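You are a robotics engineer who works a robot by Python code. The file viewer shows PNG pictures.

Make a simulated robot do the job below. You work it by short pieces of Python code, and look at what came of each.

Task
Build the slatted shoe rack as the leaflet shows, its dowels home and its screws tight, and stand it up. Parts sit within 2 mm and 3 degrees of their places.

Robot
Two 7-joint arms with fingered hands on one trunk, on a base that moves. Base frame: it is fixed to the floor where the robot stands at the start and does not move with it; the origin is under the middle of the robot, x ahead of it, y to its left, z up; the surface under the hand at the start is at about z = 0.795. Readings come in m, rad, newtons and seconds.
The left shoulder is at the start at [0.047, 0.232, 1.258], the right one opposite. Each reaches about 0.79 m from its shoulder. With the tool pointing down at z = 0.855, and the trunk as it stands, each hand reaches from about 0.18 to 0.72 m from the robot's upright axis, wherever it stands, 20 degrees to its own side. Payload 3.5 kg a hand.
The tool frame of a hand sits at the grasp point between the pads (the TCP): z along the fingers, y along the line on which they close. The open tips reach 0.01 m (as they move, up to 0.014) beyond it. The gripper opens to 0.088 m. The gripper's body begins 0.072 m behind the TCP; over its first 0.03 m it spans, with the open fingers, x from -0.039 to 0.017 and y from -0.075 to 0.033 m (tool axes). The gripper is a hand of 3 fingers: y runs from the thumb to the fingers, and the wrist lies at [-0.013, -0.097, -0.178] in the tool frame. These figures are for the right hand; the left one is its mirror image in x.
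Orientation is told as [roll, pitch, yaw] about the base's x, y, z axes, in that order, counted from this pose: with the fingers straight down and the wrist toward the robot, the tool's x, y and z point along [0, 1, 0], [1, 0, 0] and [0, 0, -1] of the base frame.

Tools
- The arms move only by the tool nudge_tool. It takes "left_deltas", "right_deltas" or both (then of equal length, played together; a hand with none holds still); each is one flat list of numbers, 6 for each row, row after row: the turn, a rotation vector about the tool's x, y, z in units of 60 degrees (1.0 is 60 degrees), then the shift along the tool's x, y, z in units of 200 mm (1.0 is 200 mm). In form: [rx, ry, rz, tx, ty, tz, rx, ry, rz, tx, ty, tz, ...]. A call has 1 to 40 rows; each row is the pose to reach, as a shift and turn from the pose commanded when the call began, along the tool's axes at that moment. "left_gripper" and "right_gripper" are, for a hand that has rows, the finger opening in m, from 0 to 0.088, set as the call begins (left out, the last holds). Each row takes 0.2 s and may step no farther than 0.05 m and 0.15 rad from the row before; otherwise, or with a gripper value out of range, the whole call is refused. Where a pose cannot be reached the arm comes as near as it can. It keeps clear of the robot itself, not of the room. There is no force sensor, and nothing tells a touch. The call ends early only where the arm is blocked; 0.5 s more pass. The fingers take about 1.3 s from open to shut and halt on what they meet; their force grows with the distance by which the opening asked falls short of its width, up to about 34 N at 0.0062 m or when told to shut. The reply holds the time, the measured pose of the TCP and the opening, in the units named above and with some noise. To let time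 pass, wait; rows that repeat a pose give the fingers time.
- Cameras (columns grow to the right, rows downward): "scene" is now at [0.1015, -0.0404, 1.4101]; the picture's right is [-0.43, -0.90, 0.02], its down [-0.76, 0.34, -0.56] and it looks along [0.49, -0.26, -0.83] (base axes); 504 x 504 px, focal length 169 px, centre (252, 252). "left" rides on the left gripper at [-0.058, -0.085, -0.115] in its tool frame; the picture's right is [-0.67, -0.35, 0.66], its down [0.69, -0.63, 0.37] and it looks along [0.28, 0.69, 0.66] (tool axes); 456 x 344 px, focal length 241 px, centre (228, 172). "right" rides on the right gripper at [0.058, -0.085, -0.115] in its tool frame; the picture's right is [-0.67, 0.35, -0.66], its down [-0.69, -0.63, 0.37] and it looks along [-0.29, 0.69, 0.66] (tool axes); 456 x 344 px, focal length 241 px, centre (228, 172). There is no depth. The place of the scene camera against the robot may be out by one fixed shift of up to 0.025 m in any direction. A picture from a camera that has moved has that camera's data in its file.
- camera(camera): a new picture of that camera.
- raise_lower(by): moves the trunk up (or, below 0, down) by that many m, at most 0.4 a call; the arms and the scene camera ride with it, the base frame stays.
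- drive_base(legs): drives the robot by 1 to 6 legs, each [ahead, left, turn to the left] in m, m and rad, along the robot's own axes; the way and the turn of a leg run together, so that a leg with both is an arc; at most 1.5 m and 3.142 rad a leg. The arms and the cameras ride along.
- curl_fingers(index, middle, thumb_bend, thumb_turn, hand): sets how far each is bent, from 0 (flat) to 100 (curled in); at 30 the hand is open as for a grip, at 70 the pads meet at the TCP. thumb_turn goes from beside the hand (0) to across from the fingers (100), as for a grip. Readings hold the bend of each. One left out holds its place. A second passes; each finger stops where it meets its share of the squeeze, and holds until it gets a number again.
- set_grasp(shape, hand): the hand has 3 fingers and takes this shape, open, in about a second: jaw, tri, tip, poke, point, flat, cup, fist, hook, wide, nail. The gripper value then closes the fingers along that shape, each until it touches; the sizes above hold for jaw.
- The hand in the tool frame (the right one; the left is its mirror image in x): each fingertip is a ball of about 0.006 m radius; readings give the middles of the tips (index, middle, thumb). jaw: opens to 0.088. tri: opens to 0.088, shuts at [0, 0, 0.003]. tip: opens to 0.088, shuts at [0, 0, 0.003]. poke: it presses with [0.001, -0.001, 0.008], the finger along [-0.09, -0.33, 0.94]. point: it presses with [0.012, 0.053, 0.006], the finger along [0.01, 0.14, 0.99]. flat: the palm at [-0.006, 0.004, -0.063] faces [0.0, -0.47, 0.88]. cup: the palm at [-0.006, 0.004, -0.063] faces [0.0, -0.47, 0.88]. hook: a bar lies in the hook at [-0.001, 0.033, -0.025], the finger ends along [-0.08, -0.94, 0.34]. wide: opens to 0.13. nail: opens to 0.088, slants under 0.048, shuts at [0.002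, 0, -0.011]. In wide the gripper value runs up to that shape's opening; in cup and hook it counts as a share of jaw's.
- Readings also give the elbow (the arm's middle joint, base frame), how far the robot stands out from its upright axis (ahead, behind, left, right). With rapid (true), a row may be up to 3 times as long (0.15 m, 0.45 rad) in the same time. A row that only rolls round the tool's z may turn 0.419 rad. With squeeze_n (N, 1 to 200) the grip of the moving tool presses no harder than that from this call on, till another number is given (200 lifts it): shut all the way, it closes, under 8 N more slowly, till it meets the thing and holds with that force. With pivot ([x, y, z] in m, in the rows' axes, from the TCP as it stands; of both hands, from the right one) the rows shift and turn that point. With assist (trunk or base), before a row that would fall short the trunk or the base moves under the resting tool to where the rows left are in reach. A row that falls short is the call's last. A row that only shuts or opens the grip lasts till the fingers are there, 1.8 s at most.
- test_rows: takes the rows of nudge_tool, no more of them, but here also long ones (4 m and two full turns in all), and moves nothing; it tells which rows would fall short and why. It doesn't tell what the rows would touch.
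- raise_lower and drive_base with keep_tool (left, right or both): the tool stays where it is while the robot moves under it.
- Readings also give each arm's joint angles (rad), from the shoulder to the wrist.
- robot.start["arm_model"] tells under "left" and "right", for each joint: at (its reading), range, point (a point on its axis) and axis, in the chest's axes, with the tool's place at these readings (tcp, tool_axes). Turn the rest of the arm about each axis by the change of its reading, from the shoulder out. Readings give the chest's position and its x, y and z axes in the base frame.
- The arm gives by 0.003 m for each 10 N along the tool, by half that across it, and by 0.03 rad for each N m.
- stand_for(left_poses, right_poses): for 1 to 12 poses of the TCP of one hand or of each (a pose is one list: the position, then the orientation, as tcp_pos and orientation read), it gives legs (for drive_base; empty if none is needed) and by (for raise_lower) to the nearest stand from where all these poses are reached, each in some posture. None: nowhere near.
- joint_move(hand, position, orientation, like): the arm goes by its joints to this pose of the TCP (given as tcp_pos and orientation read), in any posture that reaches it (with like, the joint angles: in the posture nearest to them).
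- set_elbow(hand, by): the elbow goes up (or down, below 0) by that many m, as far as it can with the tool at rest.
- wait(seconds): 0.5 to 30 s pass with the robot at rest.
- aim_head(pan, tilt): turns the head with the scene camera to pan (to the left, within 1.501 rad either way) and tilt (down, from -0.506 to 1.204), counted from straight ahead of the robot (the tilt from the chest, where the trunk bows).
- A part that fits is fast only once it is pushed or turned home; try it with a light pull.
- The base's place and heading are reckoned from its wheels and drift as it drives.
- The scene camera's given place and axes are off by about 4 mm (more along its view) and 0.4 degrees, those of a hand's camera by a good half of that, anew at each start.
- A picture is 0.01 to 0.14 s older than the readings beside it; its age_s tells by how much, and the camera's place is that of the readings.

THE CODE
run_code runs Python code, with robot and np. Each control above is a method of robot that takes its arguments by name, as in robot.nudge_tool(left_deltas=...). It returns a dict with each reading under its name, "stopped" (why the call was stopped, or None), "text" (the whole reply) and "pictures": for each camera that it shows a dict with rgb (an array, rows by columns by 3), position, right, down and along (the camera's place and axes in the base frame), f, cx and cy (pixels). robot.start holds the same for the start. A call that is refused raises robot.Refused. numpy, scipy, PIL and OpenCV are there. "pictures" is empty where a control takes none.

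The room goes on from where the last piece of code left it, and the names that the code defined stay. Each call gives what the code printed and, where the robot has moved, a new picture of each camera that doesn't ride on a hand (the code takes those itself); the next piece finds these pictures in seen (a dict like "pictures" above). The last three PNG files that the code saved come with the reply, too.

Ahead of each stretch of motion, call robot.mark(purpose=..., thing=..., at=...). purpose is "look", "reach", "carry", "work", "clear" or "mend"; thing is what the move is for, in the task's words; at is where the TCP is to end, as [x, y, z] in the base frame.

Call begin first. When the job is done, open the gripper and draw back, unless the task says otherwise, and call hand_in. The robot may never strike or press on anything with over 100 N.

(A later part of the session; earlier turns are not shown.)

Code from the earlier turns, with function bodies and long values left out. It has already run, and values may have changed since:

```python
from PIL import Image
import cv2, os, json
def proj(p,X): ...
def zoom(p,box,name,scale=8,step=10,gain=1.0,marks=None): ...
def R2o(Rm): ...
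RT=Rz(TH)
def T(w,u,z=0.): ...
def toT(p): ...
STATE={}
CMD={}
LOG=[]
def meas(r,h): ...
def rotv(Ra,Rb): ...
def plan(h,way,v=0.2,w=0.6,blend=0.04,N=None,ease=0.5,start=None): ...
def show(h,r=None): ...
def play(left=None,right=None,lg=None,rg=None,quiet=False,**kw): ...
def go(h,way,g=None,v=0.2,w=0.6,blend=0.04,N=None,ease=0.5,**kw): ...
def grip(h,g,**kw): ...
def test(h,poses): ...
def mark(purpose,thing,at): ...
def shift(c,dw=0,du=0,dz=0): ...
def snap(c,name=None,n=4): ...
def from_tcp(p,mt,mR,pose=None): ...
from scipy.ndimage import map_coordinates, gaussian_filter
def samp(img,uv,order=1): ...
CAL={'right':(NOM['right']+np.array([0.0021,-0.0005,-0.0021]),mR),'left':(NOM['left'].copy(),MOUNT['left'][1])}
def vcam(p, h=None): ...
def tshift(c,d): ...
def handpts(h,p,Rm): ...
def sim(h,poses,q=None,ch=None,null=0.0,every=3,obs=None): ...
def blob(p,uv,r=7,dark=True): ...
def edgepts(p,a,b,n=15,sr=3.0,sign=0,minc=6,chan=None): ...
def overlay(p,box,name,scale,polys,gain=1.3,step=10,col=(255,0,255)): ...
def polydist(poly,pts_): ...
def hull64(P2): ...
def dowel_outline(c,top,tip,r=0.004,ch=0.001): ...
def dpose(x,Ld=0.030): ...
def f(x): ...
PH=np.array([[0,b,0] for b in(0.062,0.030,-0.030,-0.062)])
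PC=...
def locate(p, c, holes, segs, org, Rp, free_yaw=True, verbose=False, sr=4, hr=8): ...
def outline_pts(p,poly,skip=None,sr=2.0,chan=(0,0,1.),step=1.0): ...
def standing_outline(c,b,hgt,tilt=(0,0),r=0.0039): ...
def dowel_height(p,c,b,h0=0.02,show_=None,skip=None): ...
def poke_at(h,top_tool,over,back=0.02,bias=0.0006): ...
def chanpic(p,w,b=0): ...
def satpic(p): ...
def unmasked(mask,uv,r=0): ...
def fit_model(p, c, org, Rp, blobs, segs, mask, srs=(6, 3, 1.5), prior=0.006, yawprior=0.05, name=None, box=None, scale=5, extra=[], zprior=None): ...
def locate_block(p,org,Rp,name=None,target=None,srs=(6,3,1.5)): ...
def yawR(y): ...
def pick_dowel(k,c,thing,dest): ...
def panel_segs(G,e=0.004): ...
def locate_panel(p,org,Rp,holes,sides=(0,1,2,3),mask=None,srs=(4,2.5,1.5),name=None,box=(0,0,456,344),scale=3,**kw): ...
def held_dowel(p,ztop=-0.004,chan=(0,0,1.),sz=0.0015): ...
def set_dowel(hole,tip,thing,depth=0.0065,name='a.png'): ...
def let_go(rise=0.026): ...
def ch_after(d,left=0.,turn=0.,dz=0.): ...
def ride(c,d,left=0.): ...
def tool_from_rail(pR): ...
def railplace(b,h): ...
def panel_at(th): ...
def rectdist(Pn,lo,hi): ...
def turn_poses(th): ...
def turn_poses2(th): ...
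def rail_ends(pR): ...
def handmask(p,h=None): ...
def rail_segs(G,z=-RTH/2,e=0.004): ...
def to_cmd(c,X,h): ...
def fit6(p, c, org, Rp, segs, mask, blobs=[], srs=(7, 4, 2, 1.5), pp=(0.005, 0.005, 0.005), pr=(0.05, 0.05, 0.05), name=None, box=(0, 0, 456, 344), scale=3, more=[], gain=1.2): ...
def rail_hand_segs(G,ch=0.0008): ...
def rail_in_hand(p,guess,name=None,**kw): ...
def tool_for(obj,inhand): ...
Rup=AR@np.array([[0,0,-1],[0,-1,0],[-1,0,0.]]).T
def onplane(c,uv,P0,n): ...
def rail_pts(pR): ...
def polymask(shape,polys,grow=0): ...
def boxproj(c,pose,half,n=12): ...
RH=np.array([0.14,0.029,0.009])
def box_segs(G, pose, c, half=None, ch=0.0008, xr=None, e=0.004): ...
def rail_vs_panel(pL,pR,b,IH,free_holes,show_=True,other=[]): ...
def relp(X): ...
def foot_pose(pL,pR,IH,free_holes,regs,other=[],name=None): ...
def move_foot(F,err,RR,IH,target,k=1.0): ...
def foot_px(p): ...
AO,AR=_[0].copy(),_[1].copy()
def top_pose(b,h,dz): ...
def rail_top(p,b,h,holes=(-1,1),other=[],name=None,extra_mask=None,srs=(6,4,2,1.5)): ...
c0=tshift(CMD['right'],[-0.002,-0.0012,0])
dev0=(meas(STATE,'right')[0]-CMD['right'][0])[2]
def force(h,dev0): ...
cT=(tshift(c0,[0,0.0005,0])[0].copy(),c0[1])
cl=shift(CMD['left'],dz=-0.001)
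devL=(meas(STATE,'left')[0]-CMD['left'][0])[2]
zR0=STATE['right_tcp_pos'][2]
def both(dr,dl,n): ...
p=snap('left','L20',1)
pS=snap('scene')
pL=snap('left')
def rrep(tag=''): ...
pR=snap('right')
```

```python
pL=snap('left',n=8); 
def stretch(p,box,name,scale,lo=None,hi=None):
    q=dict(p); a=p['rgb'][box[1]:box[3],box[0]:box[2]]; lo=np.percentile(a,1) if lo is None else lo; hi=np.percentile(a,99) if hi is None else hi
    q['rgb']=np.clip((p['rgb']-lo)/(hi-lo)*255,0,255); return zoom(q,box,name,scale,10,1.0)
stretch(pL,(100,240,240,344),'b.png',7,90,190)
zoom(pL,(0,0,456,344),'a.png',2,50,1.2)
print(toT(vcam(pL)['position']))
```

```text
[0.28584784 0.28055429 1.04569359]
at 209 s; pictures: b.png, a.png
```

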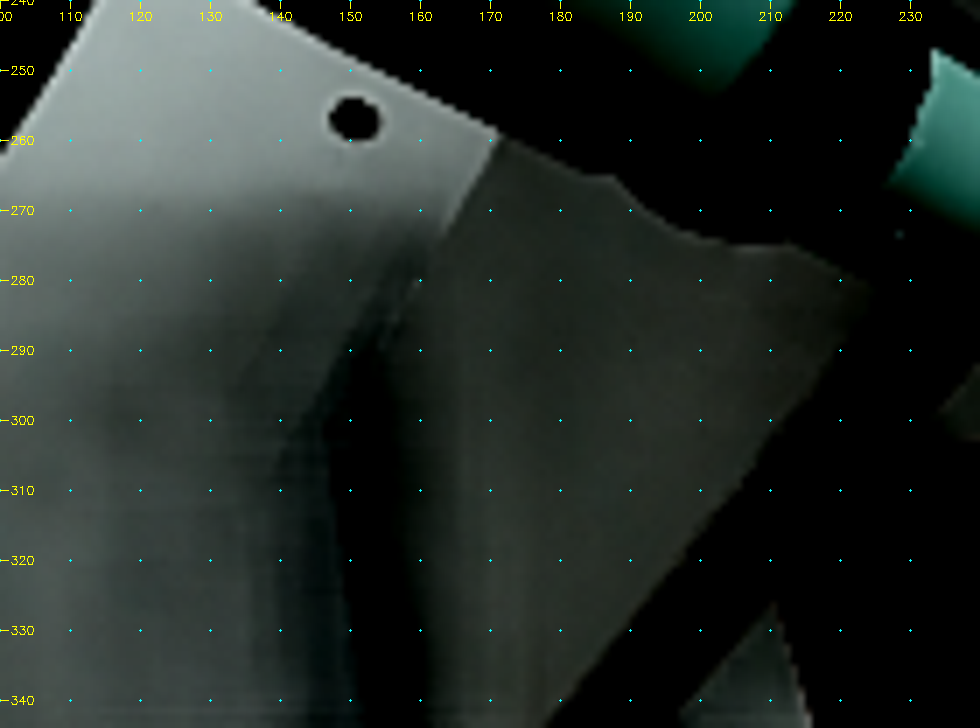

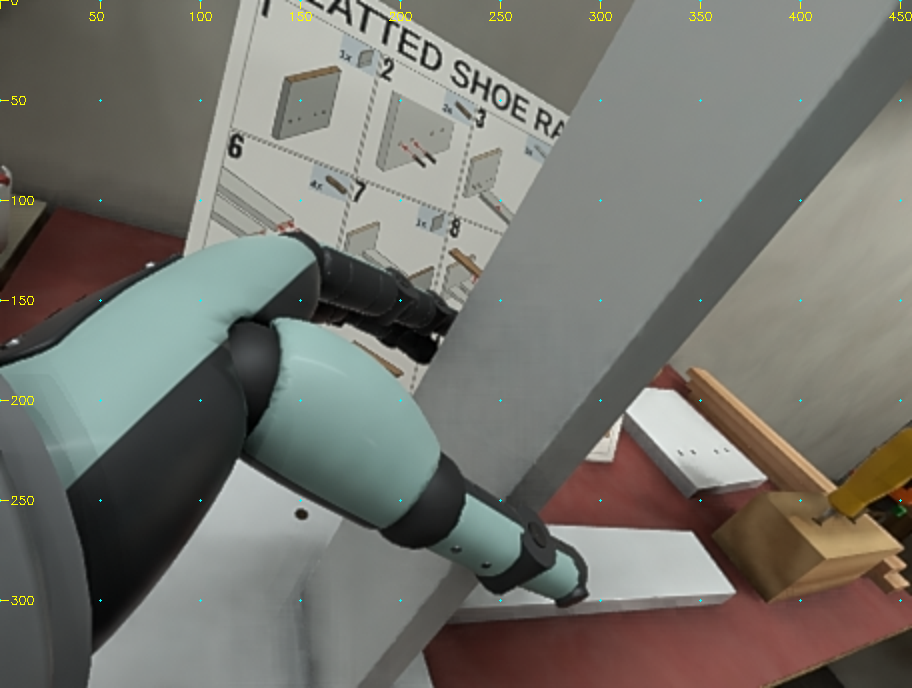

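```python
cT=shift(cT,dw=-0.002)
play(left=[cl]*7,right=plan('right',[shift(cT,dz=-0.017)],N=4),lg=0.0,squeeze_n=200,quiet=True); rrep('regrip'); show('left'); print(STATE['left_fingertips'],devL)
zR0=STATE['right_tcp_pos'][2]
both(0.018,0.005,3); rrep()
both(0.018,0.008,3); rrep(); show('left')
```

```text
regrip F 56 tip [0.3762 0.1851 1.1029] dev [-3.  -2.6 15.4] ang [ 1.32 -0.18 -0.27] [[0.0078, 0.0116, 0.0041], [-0.0071, 0.0114, 0.0043]]
left t=211.6 T [0.3764 0.1921 0.9637] rpy [-73.6  -1.4   2.1] dev mm [ 0.5 -0.5 -0.7] deg [-0.09 -0.25 -0.4 ] grip 0.0431 elb [0.07 0.56 1.07] q [ 0.67  1.35 -0.94  2.35  1.   -0.03  1.51] 
[[-0.0075, 0.0346, 0.0025], [0.007, 0.035, 0.0028], [0.0003, -0.0304, 0.003]] 0.0006326295077206945
left t=212.4 T [0.3751 0.1923 0.9621] rpy [-74.1  -1.6   2. ] dev mm [-0.8 -0.3  2.7] deg [-0.54 -0.49 -0.47] grip 0.0431 elb [0.07 0.55 1.07] q [ 0.68  1.34 -0.96  2.35  1.   -0.01  1.5 ] 
right t=212.4 T [0.3769 0.1748 1.1049] rpy [-0.2 -1.1 91.8] dev mm [-3.1 -1.3 14.5] deg [ 1.15 -0.13 -0.27] grip 0.0113 elb [ 0.42 -0.2   1.35] q [ 2.4   0.91 -1.71  2.06  2.25 -0.7   0.41] 
FR 53 FL 14 sunk 1.9 [[-0.0083, 0.0351, 0.0034], [0.0062, 0.0333, 0.0033], [-0.002, -0.0291, 0.0031]] [[0.0071, 0.0118, 0.0032], [-0.0083, 0.0104, 0.0023]]
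 F 53 tip [0.3771 0.186  1.1024] dev [-3.1 -1.3 14.5] ang [ 1.15 -0.13 -0.27] [[0.0071, 0.0118, 0.0032], [-0.0083, 0.0104, 0.0023]]
left t=213.2 T [0.3746 0.1937 0.9609] rpy [-74.1  -2.    2. ] dev mm [-1.2  1.1  4.5] deg [-0.58 -0.9  -0.53] grip 0.0431 elb [0.07 0.56 1.06] q [ 0.68  1.34 -0.97  2.34  0.99  0.    1.5 ] 
right t=213.2 T [0.3768 0.1745 1.1048] rpy [-0.1 -1.1 91.8] dev mm [-3.1 -1.6 14.4] deg [ 1.15 -0.02 -0.33] grip 0.0117 elb [ 0.42 -0.21  1.35] q [ 2.4   0.91 -1.71  2.06  2.25 -0.7   0.41] 
FR 53 FL 26 sunk 2.0 [[-0.0084, 0.0347, 0.0025], [0.0045, 0.0343, 0.0035], [-0.0026, -0.0302, 0.0026]] [[0.0071, 0.0118, 0.0032], [-0.0069, 0.0106, 0.0027]]
 F 53 tip [0.3764 0.1858 1.1021] dev [-3.1 -1.6 14.4] ang [ 1.15 -0.02 -0.33] [[0.0071, 0.0118, 0.0032], [-0.0069, 0.0106, 0.0027]]
left t=213.2 T [0.3746 0.1937 0.9609] rpy [-74.1  -2.    2. ] dev mm [-1.2  1.1  4.5] deg [-0.58 -0.9  -0.53] grip 0.0431 elb [0.07 0.56 1.06] q [ 0.68  1.34 -0.97  2.34  0.99  0.    1.5 ]
at 213 s; pictures: scene
```

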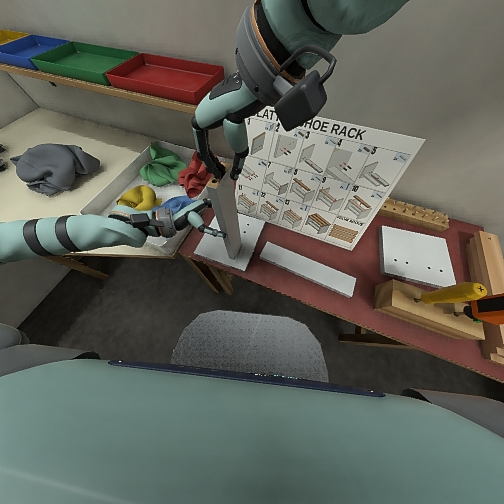

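```python
for s in LOG[-26:]:
    p,Rm=meas(s,'right'); t=np.array(s['right_fingertips']); pl,Rl=meas(s,'left')
    print('%.1f'%s['clock'],'R',toT(p).round(4),np.degrees(R2o(RT.T@Rm)).round(1),'tip',toT(p+Rm@t[:2].mean(0)).round(4),(t[:2].mean(0)*1e3).round(1),s['right_bend'],'L',toT(pl).round(4),s['left_grip_width'],'ch',s['chest position'],s['stopped'])
```

```text
183.8 R [0.4607 0.0756 0.8627] [ 0.1  0.2 80. ] tip [0.4622 0.088  0.8595] [ 0.8 12.5  3.2] [64.0, 64.0, 65.0, 100.0] L [0.3737 0.192  0.9736] 0.0514 ch [0.0727, 0.002, 1.1293] None
184.8 R [0.4608 0.0756 0.8627] [ 0.1  0.2 80. ] tip [0.4623 0.0881 0.8595] [ 0.8 12.5  3.2] [64.0, 64.0, 65.0, 100.0] L [0.3744 0.1915 0.9742] 0.0514 ch [0.0728, 0.002, 1.1293] None
185.3 R [0.4608 0.0756 0.8627] [ 0.1  0.2 80. ] tip [0.4623 0.0881 0.8595] [ 0.8 12.5  3.2] [64.0, 64.0, 65.0, 100.0] L [0.3744 0.1915 0.9742] 0.0514 ch [0.0728, 0.002, 1.1293] None
185.8 R [0.4608 0.0756 0.8627] [ 0.1  0.2 80. ] tip [0.4623 0.0881 0.8595] [ 0.8 12.5  3.2] [64.0, 64.0, 65.0, 100.0] L [0.3744 0.1915 0.9742] 0.0514 ch [0.0728, 0.002, 1.1293] None
186.3 R [0.4608 0.0756 0.8627] [ 0.1  0.2 80. ] tip [0.4623 0.0881 0.8595] [ 0.8 12.5  3.2] [64.0, 64.0, 65.0, 100.0] L [0.3744 0.1915 0.9742] 0.0516 ch [0.0728, 0.002, 1.1293] None
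186.8 R [0.4608 0.0756 0.8627] [ 0.1  0.2 80. ] tip [0.4623 0.0881 0.8595] [ 0.8 12.5  3.2] [64.0, 64.0, 65.0, 100.0] L [0.3743 0.1915 0.9743] 0.0516 ch [0.0728, 0.002, 1.1293] None
187.3 R [0.4608 0.0756 0.8627] [ 0.1  0.2 80. ] tip [0.4623 0.0881 0.8595] [ 0.8 12.5  3.2] [64.0, 64.0, 65.0, 100.0] L [0.3743 0.1915 0.9742] 0.0516 ch [0.0728, 0.002, 1.1293] None
187.8 R [0.4608 0.0756 0.8627] [ 0.1  0.2 80. ] tip [0.4623 0.0881 0.8595] [ 0.8 12.5  3.2] [64.0, 64.0, 65.0, 100.0] L [0.3743 0.1915 0.9742] 0.0516 ch [0.0728, 0.002, 1.1293] None
188.3 R [0.4608 0.0756 0.8627] [ 0.1  0.2 80. ] tip [0.4623 0.0881 0.8595] [ 0.8 12.5  3.2] [64.0, 64.0, 65.0, 100.0] L [0.3744 0.1915 0.9742] 0.0516 ch [0.0728, 0.002, 1.1293] None
188.8 R [0.4608 0.0756 0.8627] [ 0.1  0.2 80. ] tip [0.4623 0.0881 0.8595] [ 0.8 12.5  3.2] [64.0, 64.0, 65.0, 100.0] L [0.3743 0.1915 0.9743] 0.0516 ch [0.0728, 0.002, 1.1293] None
190.3 R [0.4606 0.0758 0.8624] [ 0.1  0.2 80. ] tip [0.462  0.0882 0.8592] [ 0.8 12.5  3.2] [64.0, 64.0, 65.0, 100.0] L [0.3748 0.1928 0.9681] 0.0516 ch [0.0722, 0.0019, 1.1294] None
193.5 R [0.3783 0.1775 1.1361] [-0.1  0.5 92.1] tip [0.3771 0.1899 1.1328] [ 0.8 12.5  3.2] [64.0, 64.0, 65.0, 100.0] L [0.3748 0.1925 0.968 ] 0.0517 ch [0.0705, 0.001, 1.1318] None
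194.8 R [0.3808 0.1774 1.1153] [-0.2  0.2 92. ] tip [0.3803 0.1896 1.1125] [ 0.1 12.2  2.8] [64.0, 65.0, 65.0, 100.0] L [0.3746 0.1923 0.968 ] 0.0517 ch [0.0701, 0.001, 1.1319] None
196.5 R [0.3809 0.1776 1.1157] [-0.1  0.1 92. ] tip [0.3807 0.1898 1.1122] [-0.2 12.2  3.5] [64.0, 65.0, 64.0, 100.0] L [0.3749 0.1939 0.9663] 0.0681 ch [0.0703, 0.0012, 1.1318] None
198.2 R [0.379  0.1769 1.1112] [-0.3 -0.9 92.1] tip [0.3787 0.1875 1.1091] [-0.  10.6  2.3] [67.0, 66.0, 65.0, 100.0] L [0.3747 0.1921 0.9653] 0.0663 ch [0.068, 0.0014, 1.131] None
199.5 R [0.3794 0.1785 1.1082] [-0.2 -1.4 91.9] tip [0.3791 0.1891 1.1062] [-0.  10.6  2.3] [67.0, 66.0, 65.0, 100.0] L [0.3747 0.1915 0.9668] 0.0663 ch [0.0659, 0.0012, 1.1323] None
200.5 R [0.383  0.1829 1.1075] [-0.1 -2.1 91.9] tip [0.381  0.2026 1.1026] [ 1.3 19.6  5.6] [50.0, 61.0, 65.0, 100.0] L [0.377  0.1939 0.9658] 0.0661 ch [0.0721, 0.0012, 1.1312] stopped in row 3 (right hand): the arm was blocked; the commanded pose is now the measured one
201.0 R [0.3811 0.1809 1.1069] [-0.2 -1.9 92. ] tip [0.3797 0.1933 1.1033] [ 0.9 12.3  4. ] [64.0, 64.0, 65.0, 100.0] L [0.3752 0.1932 0.9654] 0.0661 ch [0.0704, 0.0021, 1.1322] None
202.4 R [0.379  0.1744 1.1058] [ 0.1  0.4 91.8] tip [0.3787 0.1857 1.1021] [-0.  11.3  3.6] [65.0, 65.0, 65.0, 100.0] L [0.3748 0.1944 0.965 ] 0.0478 ch [0.0701, 0.0019, 1.1323] None
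203.9 R [0.3784 0.176  1.1039] [-0.1 -0.9 91.8] tip [0.378  0.1839 1.1023] [0.1 7.9 1.7] [70.0, 69.0, 66.0, 100.0] L [0.3738 0.1934 0.9628] 0.0443 ch [0.0675, 0.001, 1.1325] None
206.9 R [0.3796 0.1742 1.1068] [-0.2 -1.2 91.8] tip [0.3789 0.1854 1.1032] [ 0.3 11.2  3.8] [65.0, 64.0, 65.0, 100.0] L [0.3748 0.1921 0.9639] 0.0792 ch [0.0657, -0.0002, 1.1324] None
207.9 R [0.3805 0.1753 1.1048] [-0.3 -1.1 92. ] tip [0.38   0.1872 1.1022] [ 0.1 11.8  2.8] [66.0, 65.0, 65.0, 100.0] L [0.3746 0.1919 0.9638] 0.0792 ch [0.0652, 0.0013, 1.132] None
209.3 R [0.3765 0.1733 1.1072] [-0.3 -1.3 91.7] tip [0.3766 0.185  1.1038] [-0.5 11.6  3.7] [64.0, 64.0, 65.0, 100.0] L [0.3766 0.1919 0.9639] 0.0792 ch [0.0674, -0.0006, 1.1312] None
211.6 R [0.3769 0.1735 1.1068] [-0.2 -1.3 91.8] tip [0.3762 0.1851 1.1029] [ 0.3 11.5  4.2] [63.0, 65.0, 65.0, 100.0] L [0.3764 0.1921 0.9637] 0.0431 ch [0.0669, -0.0002, 1.1311] None
212.4 R [0.3769 0.1748 1.1049] [-0.2 -1.1 91.8] tip [0.3771 0.186  1.1024] [-0.6 11.1  2.8] [65.0, 65.0, 65.0, 100.0] L [0.3751 0.1923 0.9621] 0.0431 ch [0.0663, -0.0005, 1.1318] None
213.2 R [0.3768 0.1745 1.1048] [-0.1 -1.1 91.8] tip [0.3764 0.1858 1.1021] [ 0.1 11.2  3. ] [64.0, 65.0, 65.0, 100.0] L [0.3746 0.1937 0.9609] 0.0431 ch [0.0658, -0.0006, 1.1318] None
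at 213 s; pictures: none, as the robot has not moved
```

```python
cT=(T(0.3779,0.1732,cT[0][2]),cT[1])
go('right',[shift(cT,dz=-0.018)],N=3,quiet=True); rrep('nulled'); show('left')
circ=[shift(cT,dw=0.003*np.sin(a),du=0.002*(np.sin(a-np.pi/2) if 0.5<a<12 else 0),dz=-0.018) for a in np.linspace(0,4*np.pi,13)[1:]]
play(right=circ,quiet=True); rrep('worked'); show('left'); print(STATE['left_fingertips'])
```

```text
nulled F 52 tip [0.3766 0.184  1.1009] dev [-1.1 -2.2 14.1] ang [ 1.55 -0.01 -0.38] [[0.0068, 0.0128, 0.0041], [-0.0072, 0.013, 0.0037]]
left t=214.3 T [0.3745 0.1934 0.9606] rpy [-74.1  -2.    2. ] dev mm [-1.4  0.9  4.2] deg [-0.58 -0.9  -0.53] grip 0.0431 elb [0.07 0.56 1.07] q [ 0.68  1.34 -0.96  2.34  0.99  0.    1.49] 
worked F 52 tip [0.3757 0.1837 1.1015] dev [-1.3 -1.7 14. ] ang [ 1.27 -0.19 -0.39] [[0.0082, 0.0119, 0.0039], [-0.0071, 0.0123, 0.0025]]
left t=217.2 T [0.3745 0.1931 0.9607] rpy [-74.1  -1.7   2. ] dev mm [-1.4  0.5  4.3] deg [-0.59 -0.61 -0.53] grip 0.043 elb [0.07 0.56 1.06] q [ 0.67  1.34 -0.95  2.35  1.   -0.01  1.5 ] 
[[-0.0084, 0.0347, 0.0025], [0.0051, 0.033, 0.0025], [-0.0021, -0.0304, 0.0015]]
at 217 s; pictures: scene
```

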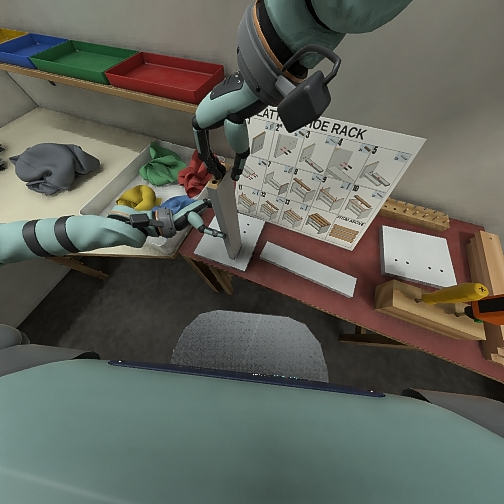

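```python
pR=snap('right',n=8); c=vcam(pR); r1=railplace(0.046,0.006)
m=handmask(pR)|polymask(pR['rgb'].shape,[boxproj(c,r1,RH)],6)|polymask(pR['rgb'].shape,[np.array([[95,200],[150,120],[200,120],[200,180],[115,235]])],2)
_,oR,RR=locate_panel(pR,AO,AR,[2,3],mask=m,srs=(7,4,2,1.5),name='a.png',box=(20,150,240,344),scale=4)
c,o,R_=rail_top(pR,0.046,0.006,holes=(-1,1),name='b.png',srs=(9,6,4,2,1.5))
print('top',toT(o).round(4),'rel',(RR.T@(o-oR)*1e3).round(1),'foot rel',(RR.T@(o+R_[:,0]*0.28-oR)*1e3).round(1))
```

```text
fit [0.4238 0.1888 0.8138] yaw 92.20 sd mm [0.22 0.14 0.61] blobs [[0.0, 0.1], [0.1, 0.1]] edges [(23, 0.1), (24, 0.1), (24, 0.1)]
 fit6 d mm [ 4.  -2.8  2.6] deg [ 0.14 -2.13 -1.99] sd [1.3 0.4 0.9] [0.31 0.46 0.29] edges [(16, -0.5), (17, 0.4), (30, 0.1), (30, 0.0), (30, 0.0)] blobs []
 top in tool [-0.0005  0.0148  0.0106]
top [0.3768 0.1866 1.0941] rel [ -0.5  47.1 280.3] foot rel [-10.8  56.9   0.7]
at 217 s; pictures: a.png, b.png
```

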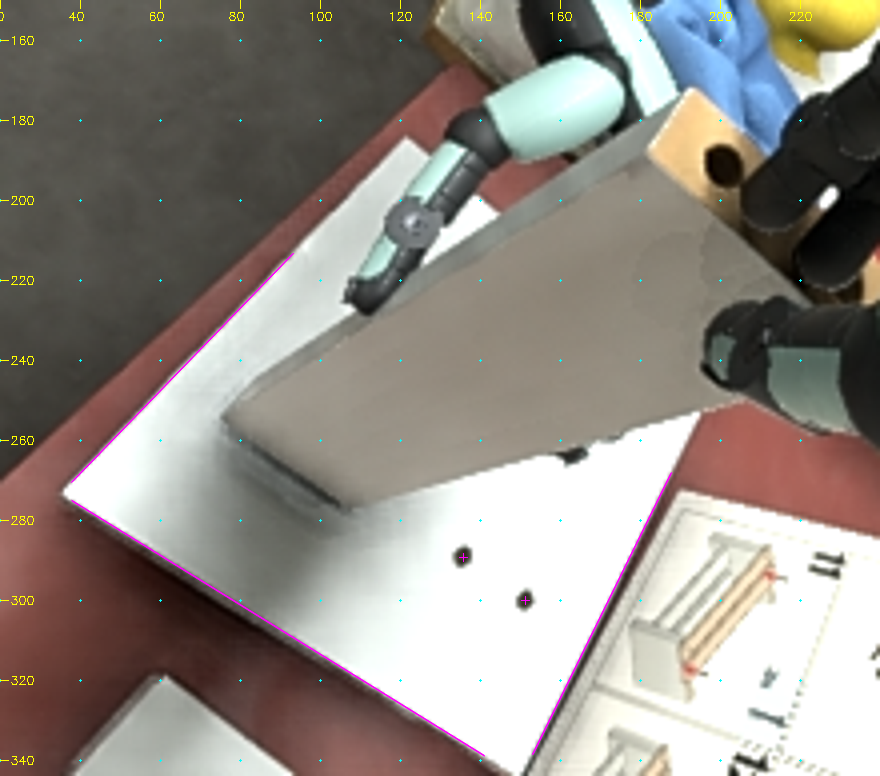

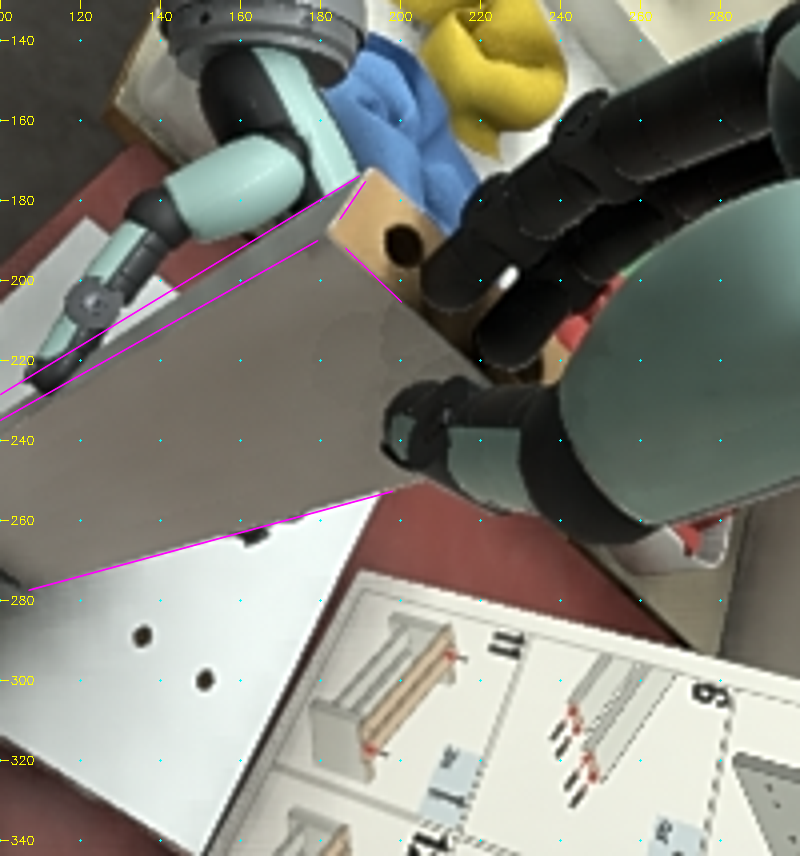

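```python
def toolR(zdir,ydir):
    z=T(*zdir); z/=np.linalg.norm(z); y=T(*ydir); y=y-z*(y@z); y/=np.linalg.norm(y); return np.c_[np.cross(y,z),y,z]
a=np.radians(13); LV=(T(0.315,0.25,0.858),toolR((np.sin(a),-np.cos(a),-0.03),(np.cos(a),np.sin(a),0)))
cv=from_tcp(pL,CAL['left'][0],CAL['left'][1],LV); print(toT(cv['position']),proj(cv,np.array([AO+AR@[0.009,b,0] for b in(0.075,0.017)])))
pl=plan('left',[cl,tshift(cl,[0,0,-0.055]),LV],v=0.12,blend=[0.002,0.03,0.03]); sim('left',pl); test('left',pl)
```

```text
[0.20721483 0.33816936 0.9163266 ] [[238.39996564 242.37477956]
 [225.16004646 200.62856117]]
0 [0.376 0.193 0.961] e0.000 [ 0.66  1.32 -0.92  2.35  1.01 -0.05  1.51] m0.17 elb [0.07 0.56 1.06] {'yellow': 0.45, 'orange': 0.522, 'leaf': 0.175, 'body': 0.182}
3 [0.365 0.245 0.963] e0.000 [ 0.9   1.56 -1.29  2.31  0.87  0.33  1.53] m0.21 elb [0.06 0.57 1.13] {'yellow': 0.502, 'orange': 0.574, 'leaf': 0.185, 'body': 0.211}
6 [0.334 0.248 0.897] e0.000 [ 0.57  1.43 -1.26  2.21  0.89  0.57  1.21] m0.30 elb [0.04 0.56 1.07] {'yellow': 0.51, 'orange': 0.581, 'leaf': 0.181, 'body': 0.191}
9 [0.315 0.25  0.858] e0.000 [ 0.46  1.34 -1.29  2.11  0.8   0.73  1.14] m0.40 elb [0.03 0.55 1.04] {'yellow': 0.514, 'orange': 0.585, 'leaf': 0.183, 'body': 0.165}
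every row is in reach
left fingertips at the last pose, as now bent (base frame): [[0.408, 0.141, 0.866], [0.407, 0.142, 0.852], [0.344, 0.147, 0.859]]
at 217 s; pictures: scene
```

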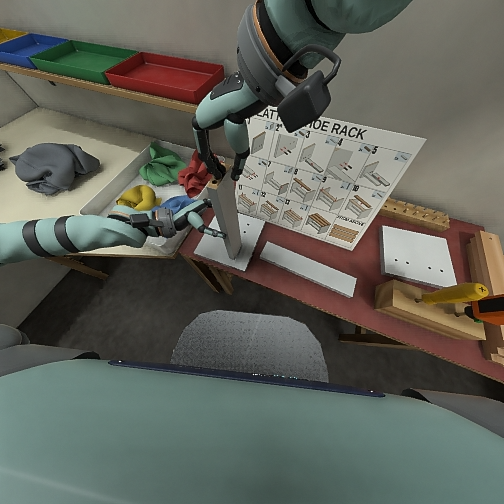

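```python
for w_,u_,z_,a,dn in[(0.315,0.25,0.858,30,0),(0.32,0.265,0.855,30,0),(0.31,0.27,0.85,32,5),(0.30,0.26,0.85,35,8),(0.30,0.25,0.845,35,5),(0.29,0.25,0.84,38,5)]:
    a=np.radians(a); LV=(T(w_,u_,z_),toolR((np.sin(a),-np.cos(a),-np.tan(np.radians(dn))),(np.cos(a),np.sin(a),0)))
    cv=from_tcp(pL,CAL['left'][0],CAL['left'][1],LV); d=toT(cv['position'])-[0.38,0.195,0.813]
    print((w_,u_,z_),toT(cv['position']).round(3),'el %.0f'%np.degrees(np.arctan2(d[2],np.hypot(*d[:2]))),proj(cv,np.array([AO+AR@[0.009,b,0] for b in(0.075,0.017)])).round().tolist(),[toT(x).round(2).tolist() for x,r_ in handpts('left',*LV)])
```

```text
(0.315, 0.25, 0.858) [0.185 0.304 0.913] el 24 [[247.0, 262.0], [243.0, 223.0]] [[0.32, 0.25, 0.86], [0.32, 0.3, 0.86], [0.26, 0.27, 0.86], [0.27, 0.33, 0.85], [0.22, 0.32, 0.85], [0.18, 0.31, 0.92], [0.14, 0.36, 0.84]]
(0.32, 0.265, 0.855) [0.19  0.319 0.91 ] el 23 [[263.0, 274.0], [255.0, 232.0]] [[0.32, 0.27, 0.86], [0.33, 0.31, 0.86], [0.27, 0.29, 0.86], [0.28, 0.34, 0.85], [0.22, 0.34, 0.85], [0.18, 0.32, 0.91], [0.15, 0.37, 0.84]]
(0.31, 0.27, 0.85) [0.181 0.315 0.915] el 24 [[279.0, 264.0], [271.0, 224.0]] [[0.31, 0.27, 0.85], [0.31, 0.32, 0.85], [0.26, 0.29, 0.85], [0.26, 0.35, 0.85], [0.21, 0.34, 0.85], [0.17, 0.32, 0.92], [0.13, 0.37, 0.85]]
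(0.3, 0.26, 0.85) [0.171 0.296 0.92 ] el 25 [[276.0, 251.0], [272.0, 216.0]] [[0.3, 0.26, 0.85], [0.3, 0.31, 0.86], [0.25, 0.28, 0.86], [0.25, 0.33, 0.85], [0.2, 0.32, 0.86], [0.16, 0.3, 0.92], [0.12, 0.35, 0.86]]
(0.3, 0.25, 0.845) [0.169 0.288 0.91 ] el 23 [[267.0, 244.0], [264.0, 210.0]] [[0.3, 0.25, 0.84], [0.3, 0.3, 0.85], [0.25, 0.27, 0.85], [0.25, 0.32, 0.84], [0.2, 0.31, 0.85], [0.16, 0.29, 0.91], [0.12, 0.34, 0.85]]
(0.29, 0.25, 0.84) [0.157 0.282 0.905] el 21 [[273.0, 238.0], [271.0, 208.0]] [[0.29, 0.25, 0.84], [0.29, 0.3, 0.84], [0.23, 0.26, 0.84], [0.23, 0.32, 0.84], [0.18, 0.31, 0.84], [0.15, 0.28, 0.91], [0.1, 0.33, 0.84]]
at 217 s; pictures: none, as the robot has not moved
```

```python
a=np.radians(35); LV=(T(0.30,0.26,0.848),toolR((np.sin(a),-np.cos(a),-np.tan(np.radians(6))),(np.cos(a),np.sin(a),0)))
b1=tshift(cl,[0,0,-0.05]); pl2=plan('left',[LV],v=0.14,start=b1); sim('left',[b1]+pl2)
mark('clear','near rail',LV[0])
play(left=[cl]*4+plan('left',[b1],v=0.1,start=cl,ease=0.3),lg=0.08,quiet=True)
play(left=pl2,lg=0.02)
pL=snap('left',n=8); zoom(pL,(0,0,456,344),'a.png',2,50,1.2); zoom(pL,(240,190,320,270),'b.png',12,10,1.4); rrep()
```

```text
0 [0.373 0.24  0.979] e0.000 [ 1.03  1.57 -1.34  2.31  0.83  0.28  1.65] m0.20 elb [0.07 0.57 1.15] {'yellow': 0.498, 'orange': 0.569, 'leaf': 0.185, 'body': 0.212}
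3 [0.35  0.247 0.937] e0.000 [ 0.43  1.48 -0.93  2.37  1.38  0.28  0.93] m0.15 elb [0.02 0.56 1.08] {'yellow': 0.506, 'orange': 0.577, 'leaf': 0.191, 'body': 0.187}
6 [0.311 0.257 0.867] e0.000 [ 0.04  1.28 -0.91  2.31  1.39  0.61  0.47] m0.20 elb [-0.04  0.53  1.02] {'yellow': 0.522, 'orange': 0.593, 'leaf': 0.206, 'body': 0.137}
8 [0.3   0.26  0.848] e0.000 [-0.03  1.22 -0.92  2.27  1.31  0.7   0.44] m0.24 elb [-0.06  0.52  1.  ] {'yellow': 0.527, 'orange': 0.597, 'leaf': 0.215, 'body': 0.117}
left t=221.9 T [0.301  0.2607 0.847 ] rpy [-84.5  -0.4  34.9] dev mm [ 1.   0.7 -1. ] deg [-0.14 -0.59 -0.13] grip 0.0199 elb [-0.06  0.52  1.  ] q [-0.01  1.23 -0.95  2.26  1.28  0.74  0.46] 
 F 56 tip [0.3753 0.1855 1.1026] dev [-2.1  0.3 15.2] ang [ 1.27 -0.19 -0.27] [[0.0073, 0.0116, 0.004], [-0.0071, 0.0123, 0.0025]]
at 222 s; pictures: scene, a.png, b.png
```

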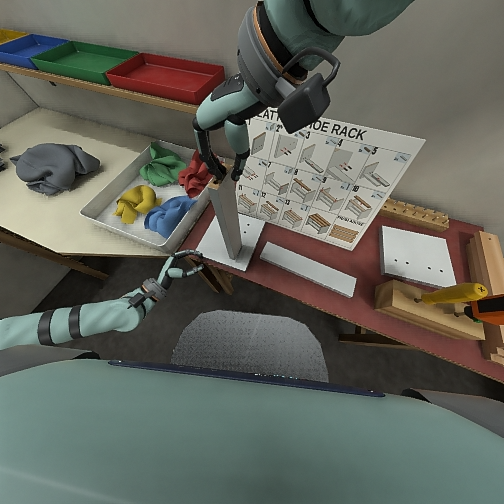

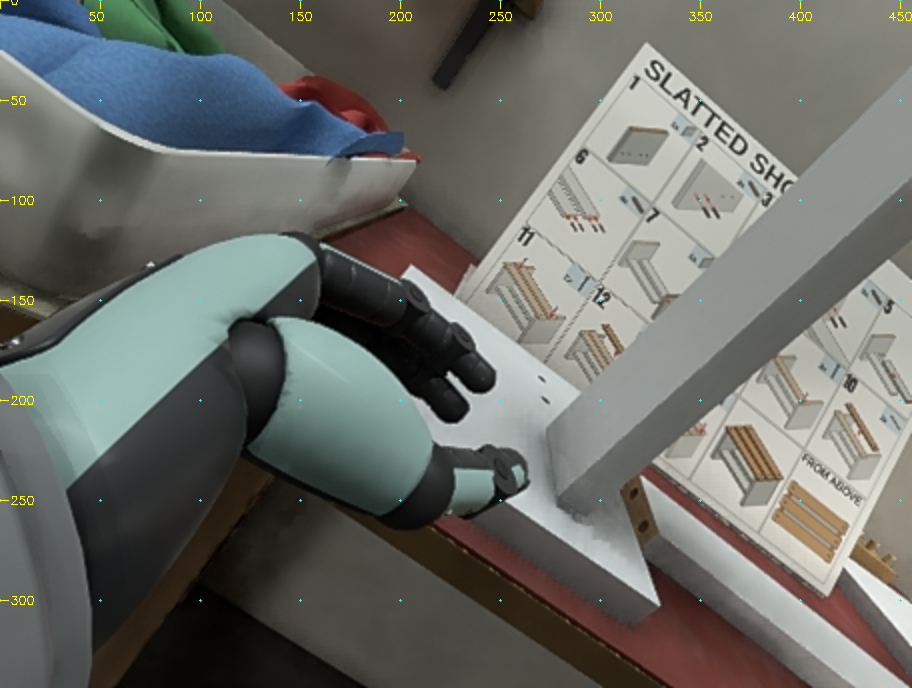

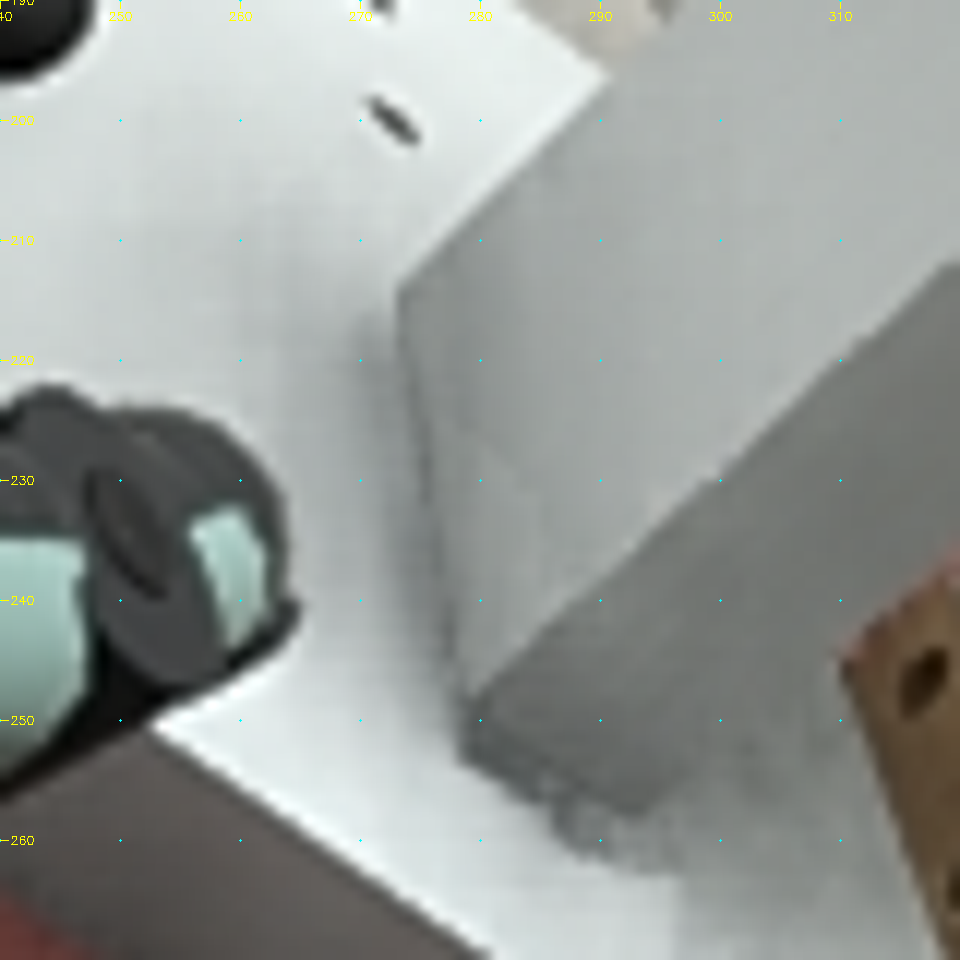

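```python
def gap_fit(p,b,others=[],holes=(2,3),name=None,box=(230,170,340,320),g0=0.002,xr=(0.02,0.14)):
    c=vcam(p); G=chanpic(p,(0.33,0.33,0.34)); hm=handmask(p); half=np.array([0.085,0.095,0.009]); off=np.array([0.0363,0,-0.009])
    rl=railplace(b,g0); m=hm|polymask(hm.shape,[boxproj(c,r_,RH) for r_ in [rl]+others],5)
    sg=[(A+off,B+off,g,s_) for A,B,g,s_ in box_segs(G,(AO+AR@off,AR),c,half)]
    o,R_=fit6(p,c,AO,AR,sg,m,blobs=[(PH[i],G,0.0028,0.2) for i in holes],srs=(6,4,2,1.5),pr=(0.008,0.008,0.02),name='a.png',box=(180,120,360,330),scale=4)
    Ru=R_@AR.T@Rup; foot=o+R_@[0,b,g0]; sg=[(A-[0.14,0,0],B-[0.14,0,0],g,s_) for A,B,g,s_ in box_segs(G,(foot-Ru[:,0]*0.14,Ru),c,xr=xr)]
    m=hm|(polymask(hm.shape,[boxproj(c,r_,RH) for r_ in others],3) if others else False)
    f,Rf=fit6(p,c,foot,Ru,sg,m,srs=(4,2.5,1.5),pp=(0.01,0.0004,0.0004),pr=(0.003,0.01,0.01),name=name,box=box,scale=7)
    print('foot',(R_.T@(f-o)*1e3).round(2),'lean',np.degrees(rotv(Ru,Rf)).round(2)); return c,o,R_,f
c,o,R_,f=gap_fit(pL,0.046,name='b.png'); print(toT(o))
```

```text
fit6 d mm [1.3 0.5 1.8] deg [0.02 0.09 0.86] sd [0.7 0.9 0.5] [0.13 0.23 0.47] edges [(30, -0.0), (30, -0.1), (30, -0.1), (30, -0.0), (30, -0.0)] blobs [[0.5, 0.2], [0.1, -0.2]]
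 fit6 d mm [2.1 1.1 0.1] deg [ 0.72 -1.38  2.32] sd [0.4 0.7 0.4] [0.24 0.37 0.62] edges [(30, -0.2), (27, 0.4), (29, 0.1), (24, 0.7), (30, 0.1)] blobs []
foot [-0.05 44.93 -0.09] lean [ 0.72 -1.38  2.32]
[0.42489937 0.19219795 0.813922  ]
at 222 s; pictures: a.png, b.png
```

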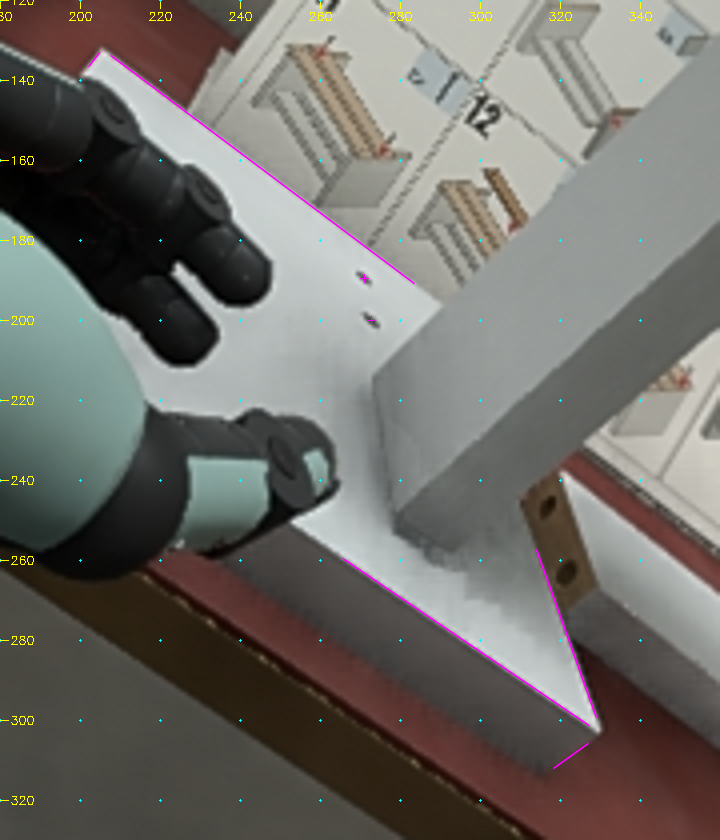

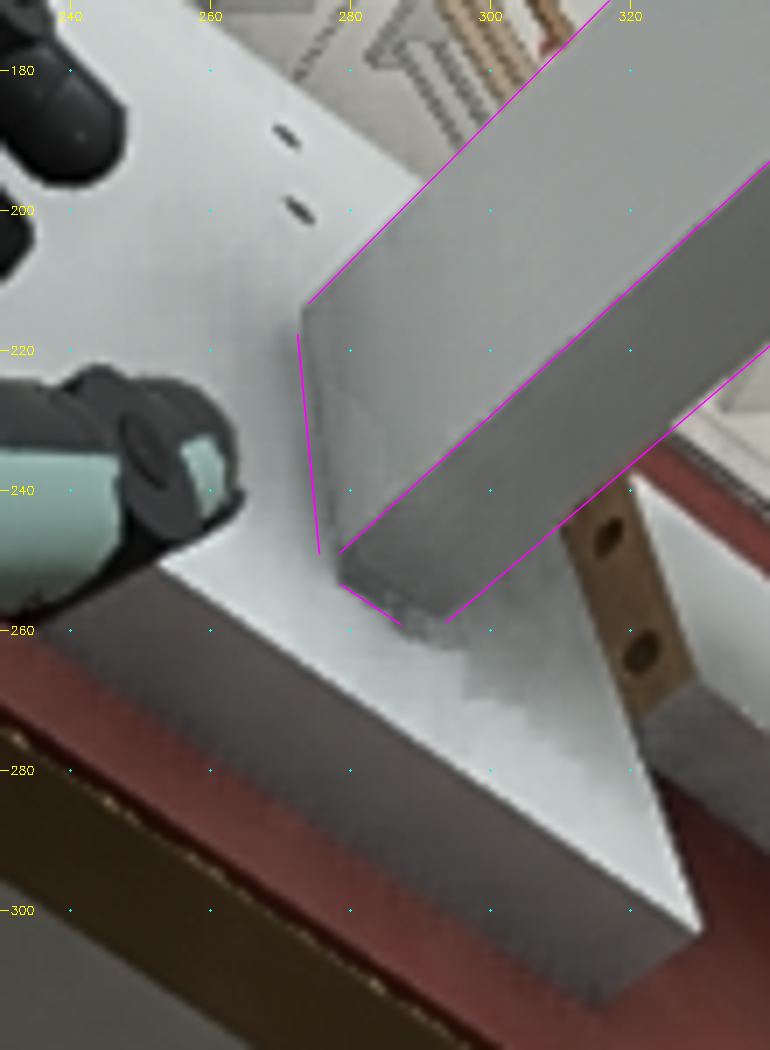

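```python
def stretchp(p,lo,hi):
    q=dict(p); q['rgb']=np.clip((p['rgb']-lo)/(hi-lo)*255,0,255); return q
box=(262,200,306,270)
fp=lambda g:proj(c,np.array([o+R_@[a_,b_,g] for a_,b_ in[(0.009,0.017),(0.009,0.075),(-0.009,0.075)]]))
print(fp(0).round(1),fp(0.003).round(1))
q=stretchp(pL,60,150); zoom(q,box,'a.png',14,10,1.0); overlay(q,box,'b.png',14,list(fp(0))+list(fp(0.003)),gain=1.0)
```

```text
[[271.  216.1]
 [276.6 251.7]
 [291.9 262.3]] [[272.8 214.3]
 [278.9 249.6]
 [294.2 260.3]]
at 222 s; pictures: a.png, b.png
```

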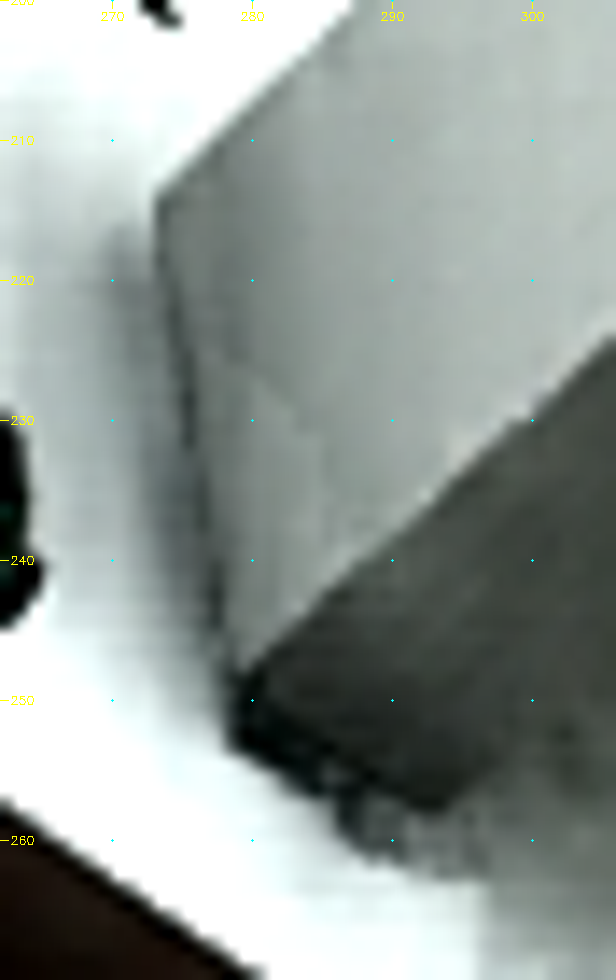

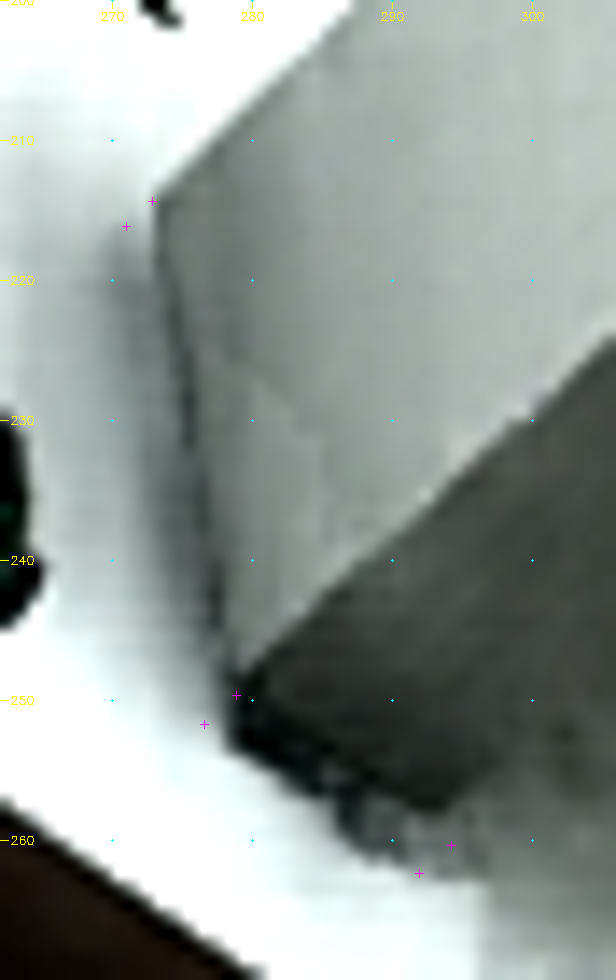

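```python
def darkline(p,a,b,n=12,sr=3):
    a=np.array(a,float);b=np.array(b,float); g=p['rgb'].mean(2); t=(b-a)/np.linalg.norm(b-a); nn=np.array([-t[1],t[0]]); rs=np.arange(-sr-1,sr+1.01,0.05)
    v=np.mean([samp(g,a+(b-a)*s+rs[:,None]*nn) for s in np.linspace(0,1,n)],0); d=np.gradient(gaussian_filter(v,8)); return rs,v,d
def gaptrack(p):
    out=[]
    for a,b in(((273.7,217),(275.7,231)),((275.9,233),(277.8,246))):
        rs,v,d=darkline(p,a,b,30); i=np.argmin(d[20:-20])+20; out.append(-rs[i])
    h=np.mean([blob(p,uv,4.5)[0] for uv in((270.7,189),(272.7,200))],0); e=edgepts(p,(270,263),(320,296),20,3)
    return np.round(out,2),h.round(2),e.mean(0).round(2)
print(gaptrack(pL),gaptrack(snap('left',n=8)))
mark('work','near rail',shift(cT,dz=-0.019)[0])
for dw in(0.007,-0.006,0.007,-0.006):
    go('right',[shift(cT,dw=dw,dz=-0.019)],N=3,quiet=True); rrep('%+.0f'%(dw*1e3)); print(gaptrack(snap('left',n=6)))
```

```text
(array([0.9 , 0.95]), array([271.96, 194.87]), array([294.98, 279.54])) (array([0.9 , 0.95]), array([271.96, 194.87]), array([294.98, 279.54]))
+7 F 55 tip [0.3779 0.1855 1.102 ] dev [-6.3  0.5 14.9] ang [ 1.26 -0.01 -0.15] [[0.0077, 0.0113, 0.0027], [-0.0071, 0.0123, 0.0025]]
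(array([-0.2 ,  0.15]), array([271.49, 195.23]), array([294.95, 279.57]))
-6 F 54 tip [0.37   0.1845 1.1013] dev [-2.9  0.2 14.6] ang [ 1.16 -0.3  -0.33] [[0.0065, 0.011, 0.003], [-0.009, 0.0111, 0.0028]]
(array([1.5 , 1.05]), array([273.15, 194.36]), array([294.41, 280.39]))
+7 F 60 tip [0.3791 0.1848 1.1025] dev [-5.  -0.9 16.6] ang [ 1.15 -0.07 -0.1 ] [[0.008, 0.0116, 0.0036], [-0.0072, 0.0132, 0.0038]]
(array([-0.5, -0.2]), array([271.23, 195.07]), array([294.88, 279.68]))
-6 F 53 tip [0.371  0.1849 1.1012] dev [-1.2  1.4 14.3] ang [ 1.11 -0.48 -0.22] [[0.0072, 0.0101, 0.0031], [-0.0084, 0.0103, 0.0022]]
(array([1.35, 1.15]), array([273.16, 194.66]), array([294.43, 280.36]))
at 226 s; pictures: scene
```

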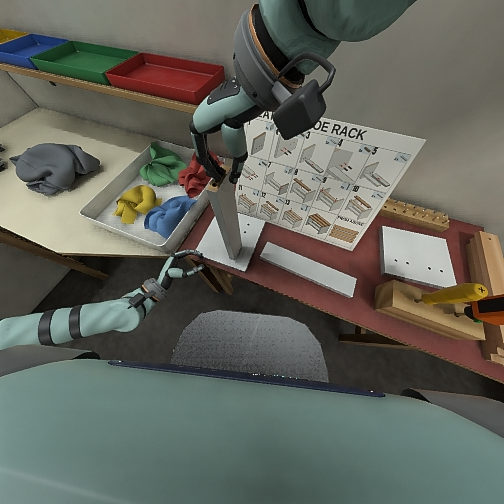

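```python
cl=shift(cl,dz=-0.03); b1=tshift(cl,[0,0,-0.05])
pl=plan('left',[b1,cl],v=0.12,blend=0.02); sim('left',pl,every=4)
mark('reach','near rail',cl[0])
play(left=pl,right=plan('right',[shift(cT,dz=-0.018)],N=4),lg=0.08)
devL=(meas(STATE,'left')[0]-CMD['left'][0])[2]
mark('work','near rail',shift(cl,dz=-0.012)[0])
grip('left',0.0); print(STATE['left_fingertips'],devL); rrep()
zR0=STATE['right_tcp_pos'][2]
both(0.019,0.010,5); rrep()
```

```text
0 [0.303 0.259 0.851] e0.000 [ 0.01  1.24 -0.95  2.28  1.33  0.7   0.44] m0.23 elb [-0.05  0.53  1.  ] {'yellow': 0.526, 'orange': 0.596, 'leaf': 0.212, 'body': 0.121}
4 [0.349 0.247 0.915] e0.000 [ 0.42  1.43 -0.97  2.32  1.31  0.3   0.92] m0.20 elb [0.02 0.56 1.07] {'yellow': 0.506, 'orange': 0.578, 'leaf': 0.182, 'body': 0.188}
8 [0.376 0.197 0.936] e0.000 [ 0.67  1.31 -1.03  2.29  1.09  0.03  1.33] m0.22 elb [0.07 0.56 1.05] {'yellow': 0.454, 'orange': 0.526, 'leaf': 0.162, 'body': 0.188}
9 [0.376 0.193 0.934] e0.000 [ 0.64  1.28 -0.99  2.29  1.1  -0.01  1.33] m0.22 elb [0.07 0.55 1.04] {'yellow': 0.45, 'orange': 0.522, 'leaf': 0.161, 'body': 0.186}
left t=228.5 T [0.3752 0.1935 0.9348] rpy [-73.7  -1.4   2.4] dev mm [-0.6  0.9  0.4] deg [-0.2  -0.31 -0.12] grip 0.0805 elb [0.07 0.56 1.05] q [ 0.64  1.3  -1.    2.3   1.07  0.02  1.34] 
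right t=228.5 T [0.376  0.1721 1.1044] rpy [-0.5 -0.9 92. ] dev mm [-1.9 -1.1 14. ] deg [ 0.93 -0.43 -0.1 ] grip 0.0129 elb [ 0.42 -0.21  1.36] q [ 2.41  0.92 -1.72  2.07  2.24 -0.69  0.42] 
left t=230.6 T [0.3755 0.1931 0.9347] rpy [-73.7  -1.5   2.3] dev mm [-0.3  0.5  0.3] deg [-0.2  -0.37 -0.23] grip 0.0454 elb [0.07 0.56 1.05] q [ 0.64  1.3  -1.    2.3   1.07  0.02  1.34] 
[[-0.0066, 0.0354, 0.0044], [0.0079, 0.0349, 0.0035], [0.0005, -0.0291, 0.0032]] 0.0004326295077207165
 F 52 tip [0.3758 0.1844 1.1017] dev [-1.8 -0.9 14.1] ang [ 0.94 -0.54 -0.1 ] [[0.007, 0.0116, 0.0027], [-0.0072, 0.0125, 0.0033]]
left t=231.8 T [0.3747 0.1922 0.9309] rpy [-74.1  -2.3   2.2] dev mm [-1.2 -0.4  6.5] deg [-0.57 -1.24 -0.36] grip 0.0448 elb [0.08 0.55 1.05] q [ 0.66  1.29 -1.04  2.28  1.05  0.06  1.32] 
right t=231.8 T [0.3749 0.1737 1.1051] rpy [-0.5 -1.1 91.8] dev mm [-3.   0.5 15.7] deg [ 1.1  -0.42 -0.33] grip 0.0097 elb [ 0.42 -0.2   1.35] q [ 2.41  0.92 -1.72  2.07  2.23 -0.69  0.42] 
FR 57 FL 41 sunk -0.6 [[-0.0086, 0.0352, 0.0038], [0.0062, 0.0355, 0.0022], [-0.0041, -0.0282, 0.0027]] [[0.0077, 0.011, 0.0026], [-0.007, 0.0116, 0.0023]]
 F 57 tip [0.3742 0.185  1.1029] dev [-3.   0.5 15.7] ang [ 1.1  -0.42 -0.33] [[0.0077, 0.011, 0.0026], [-0.007, 0.0116, 0.0023]]
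at 232 s; pictures: scene
```

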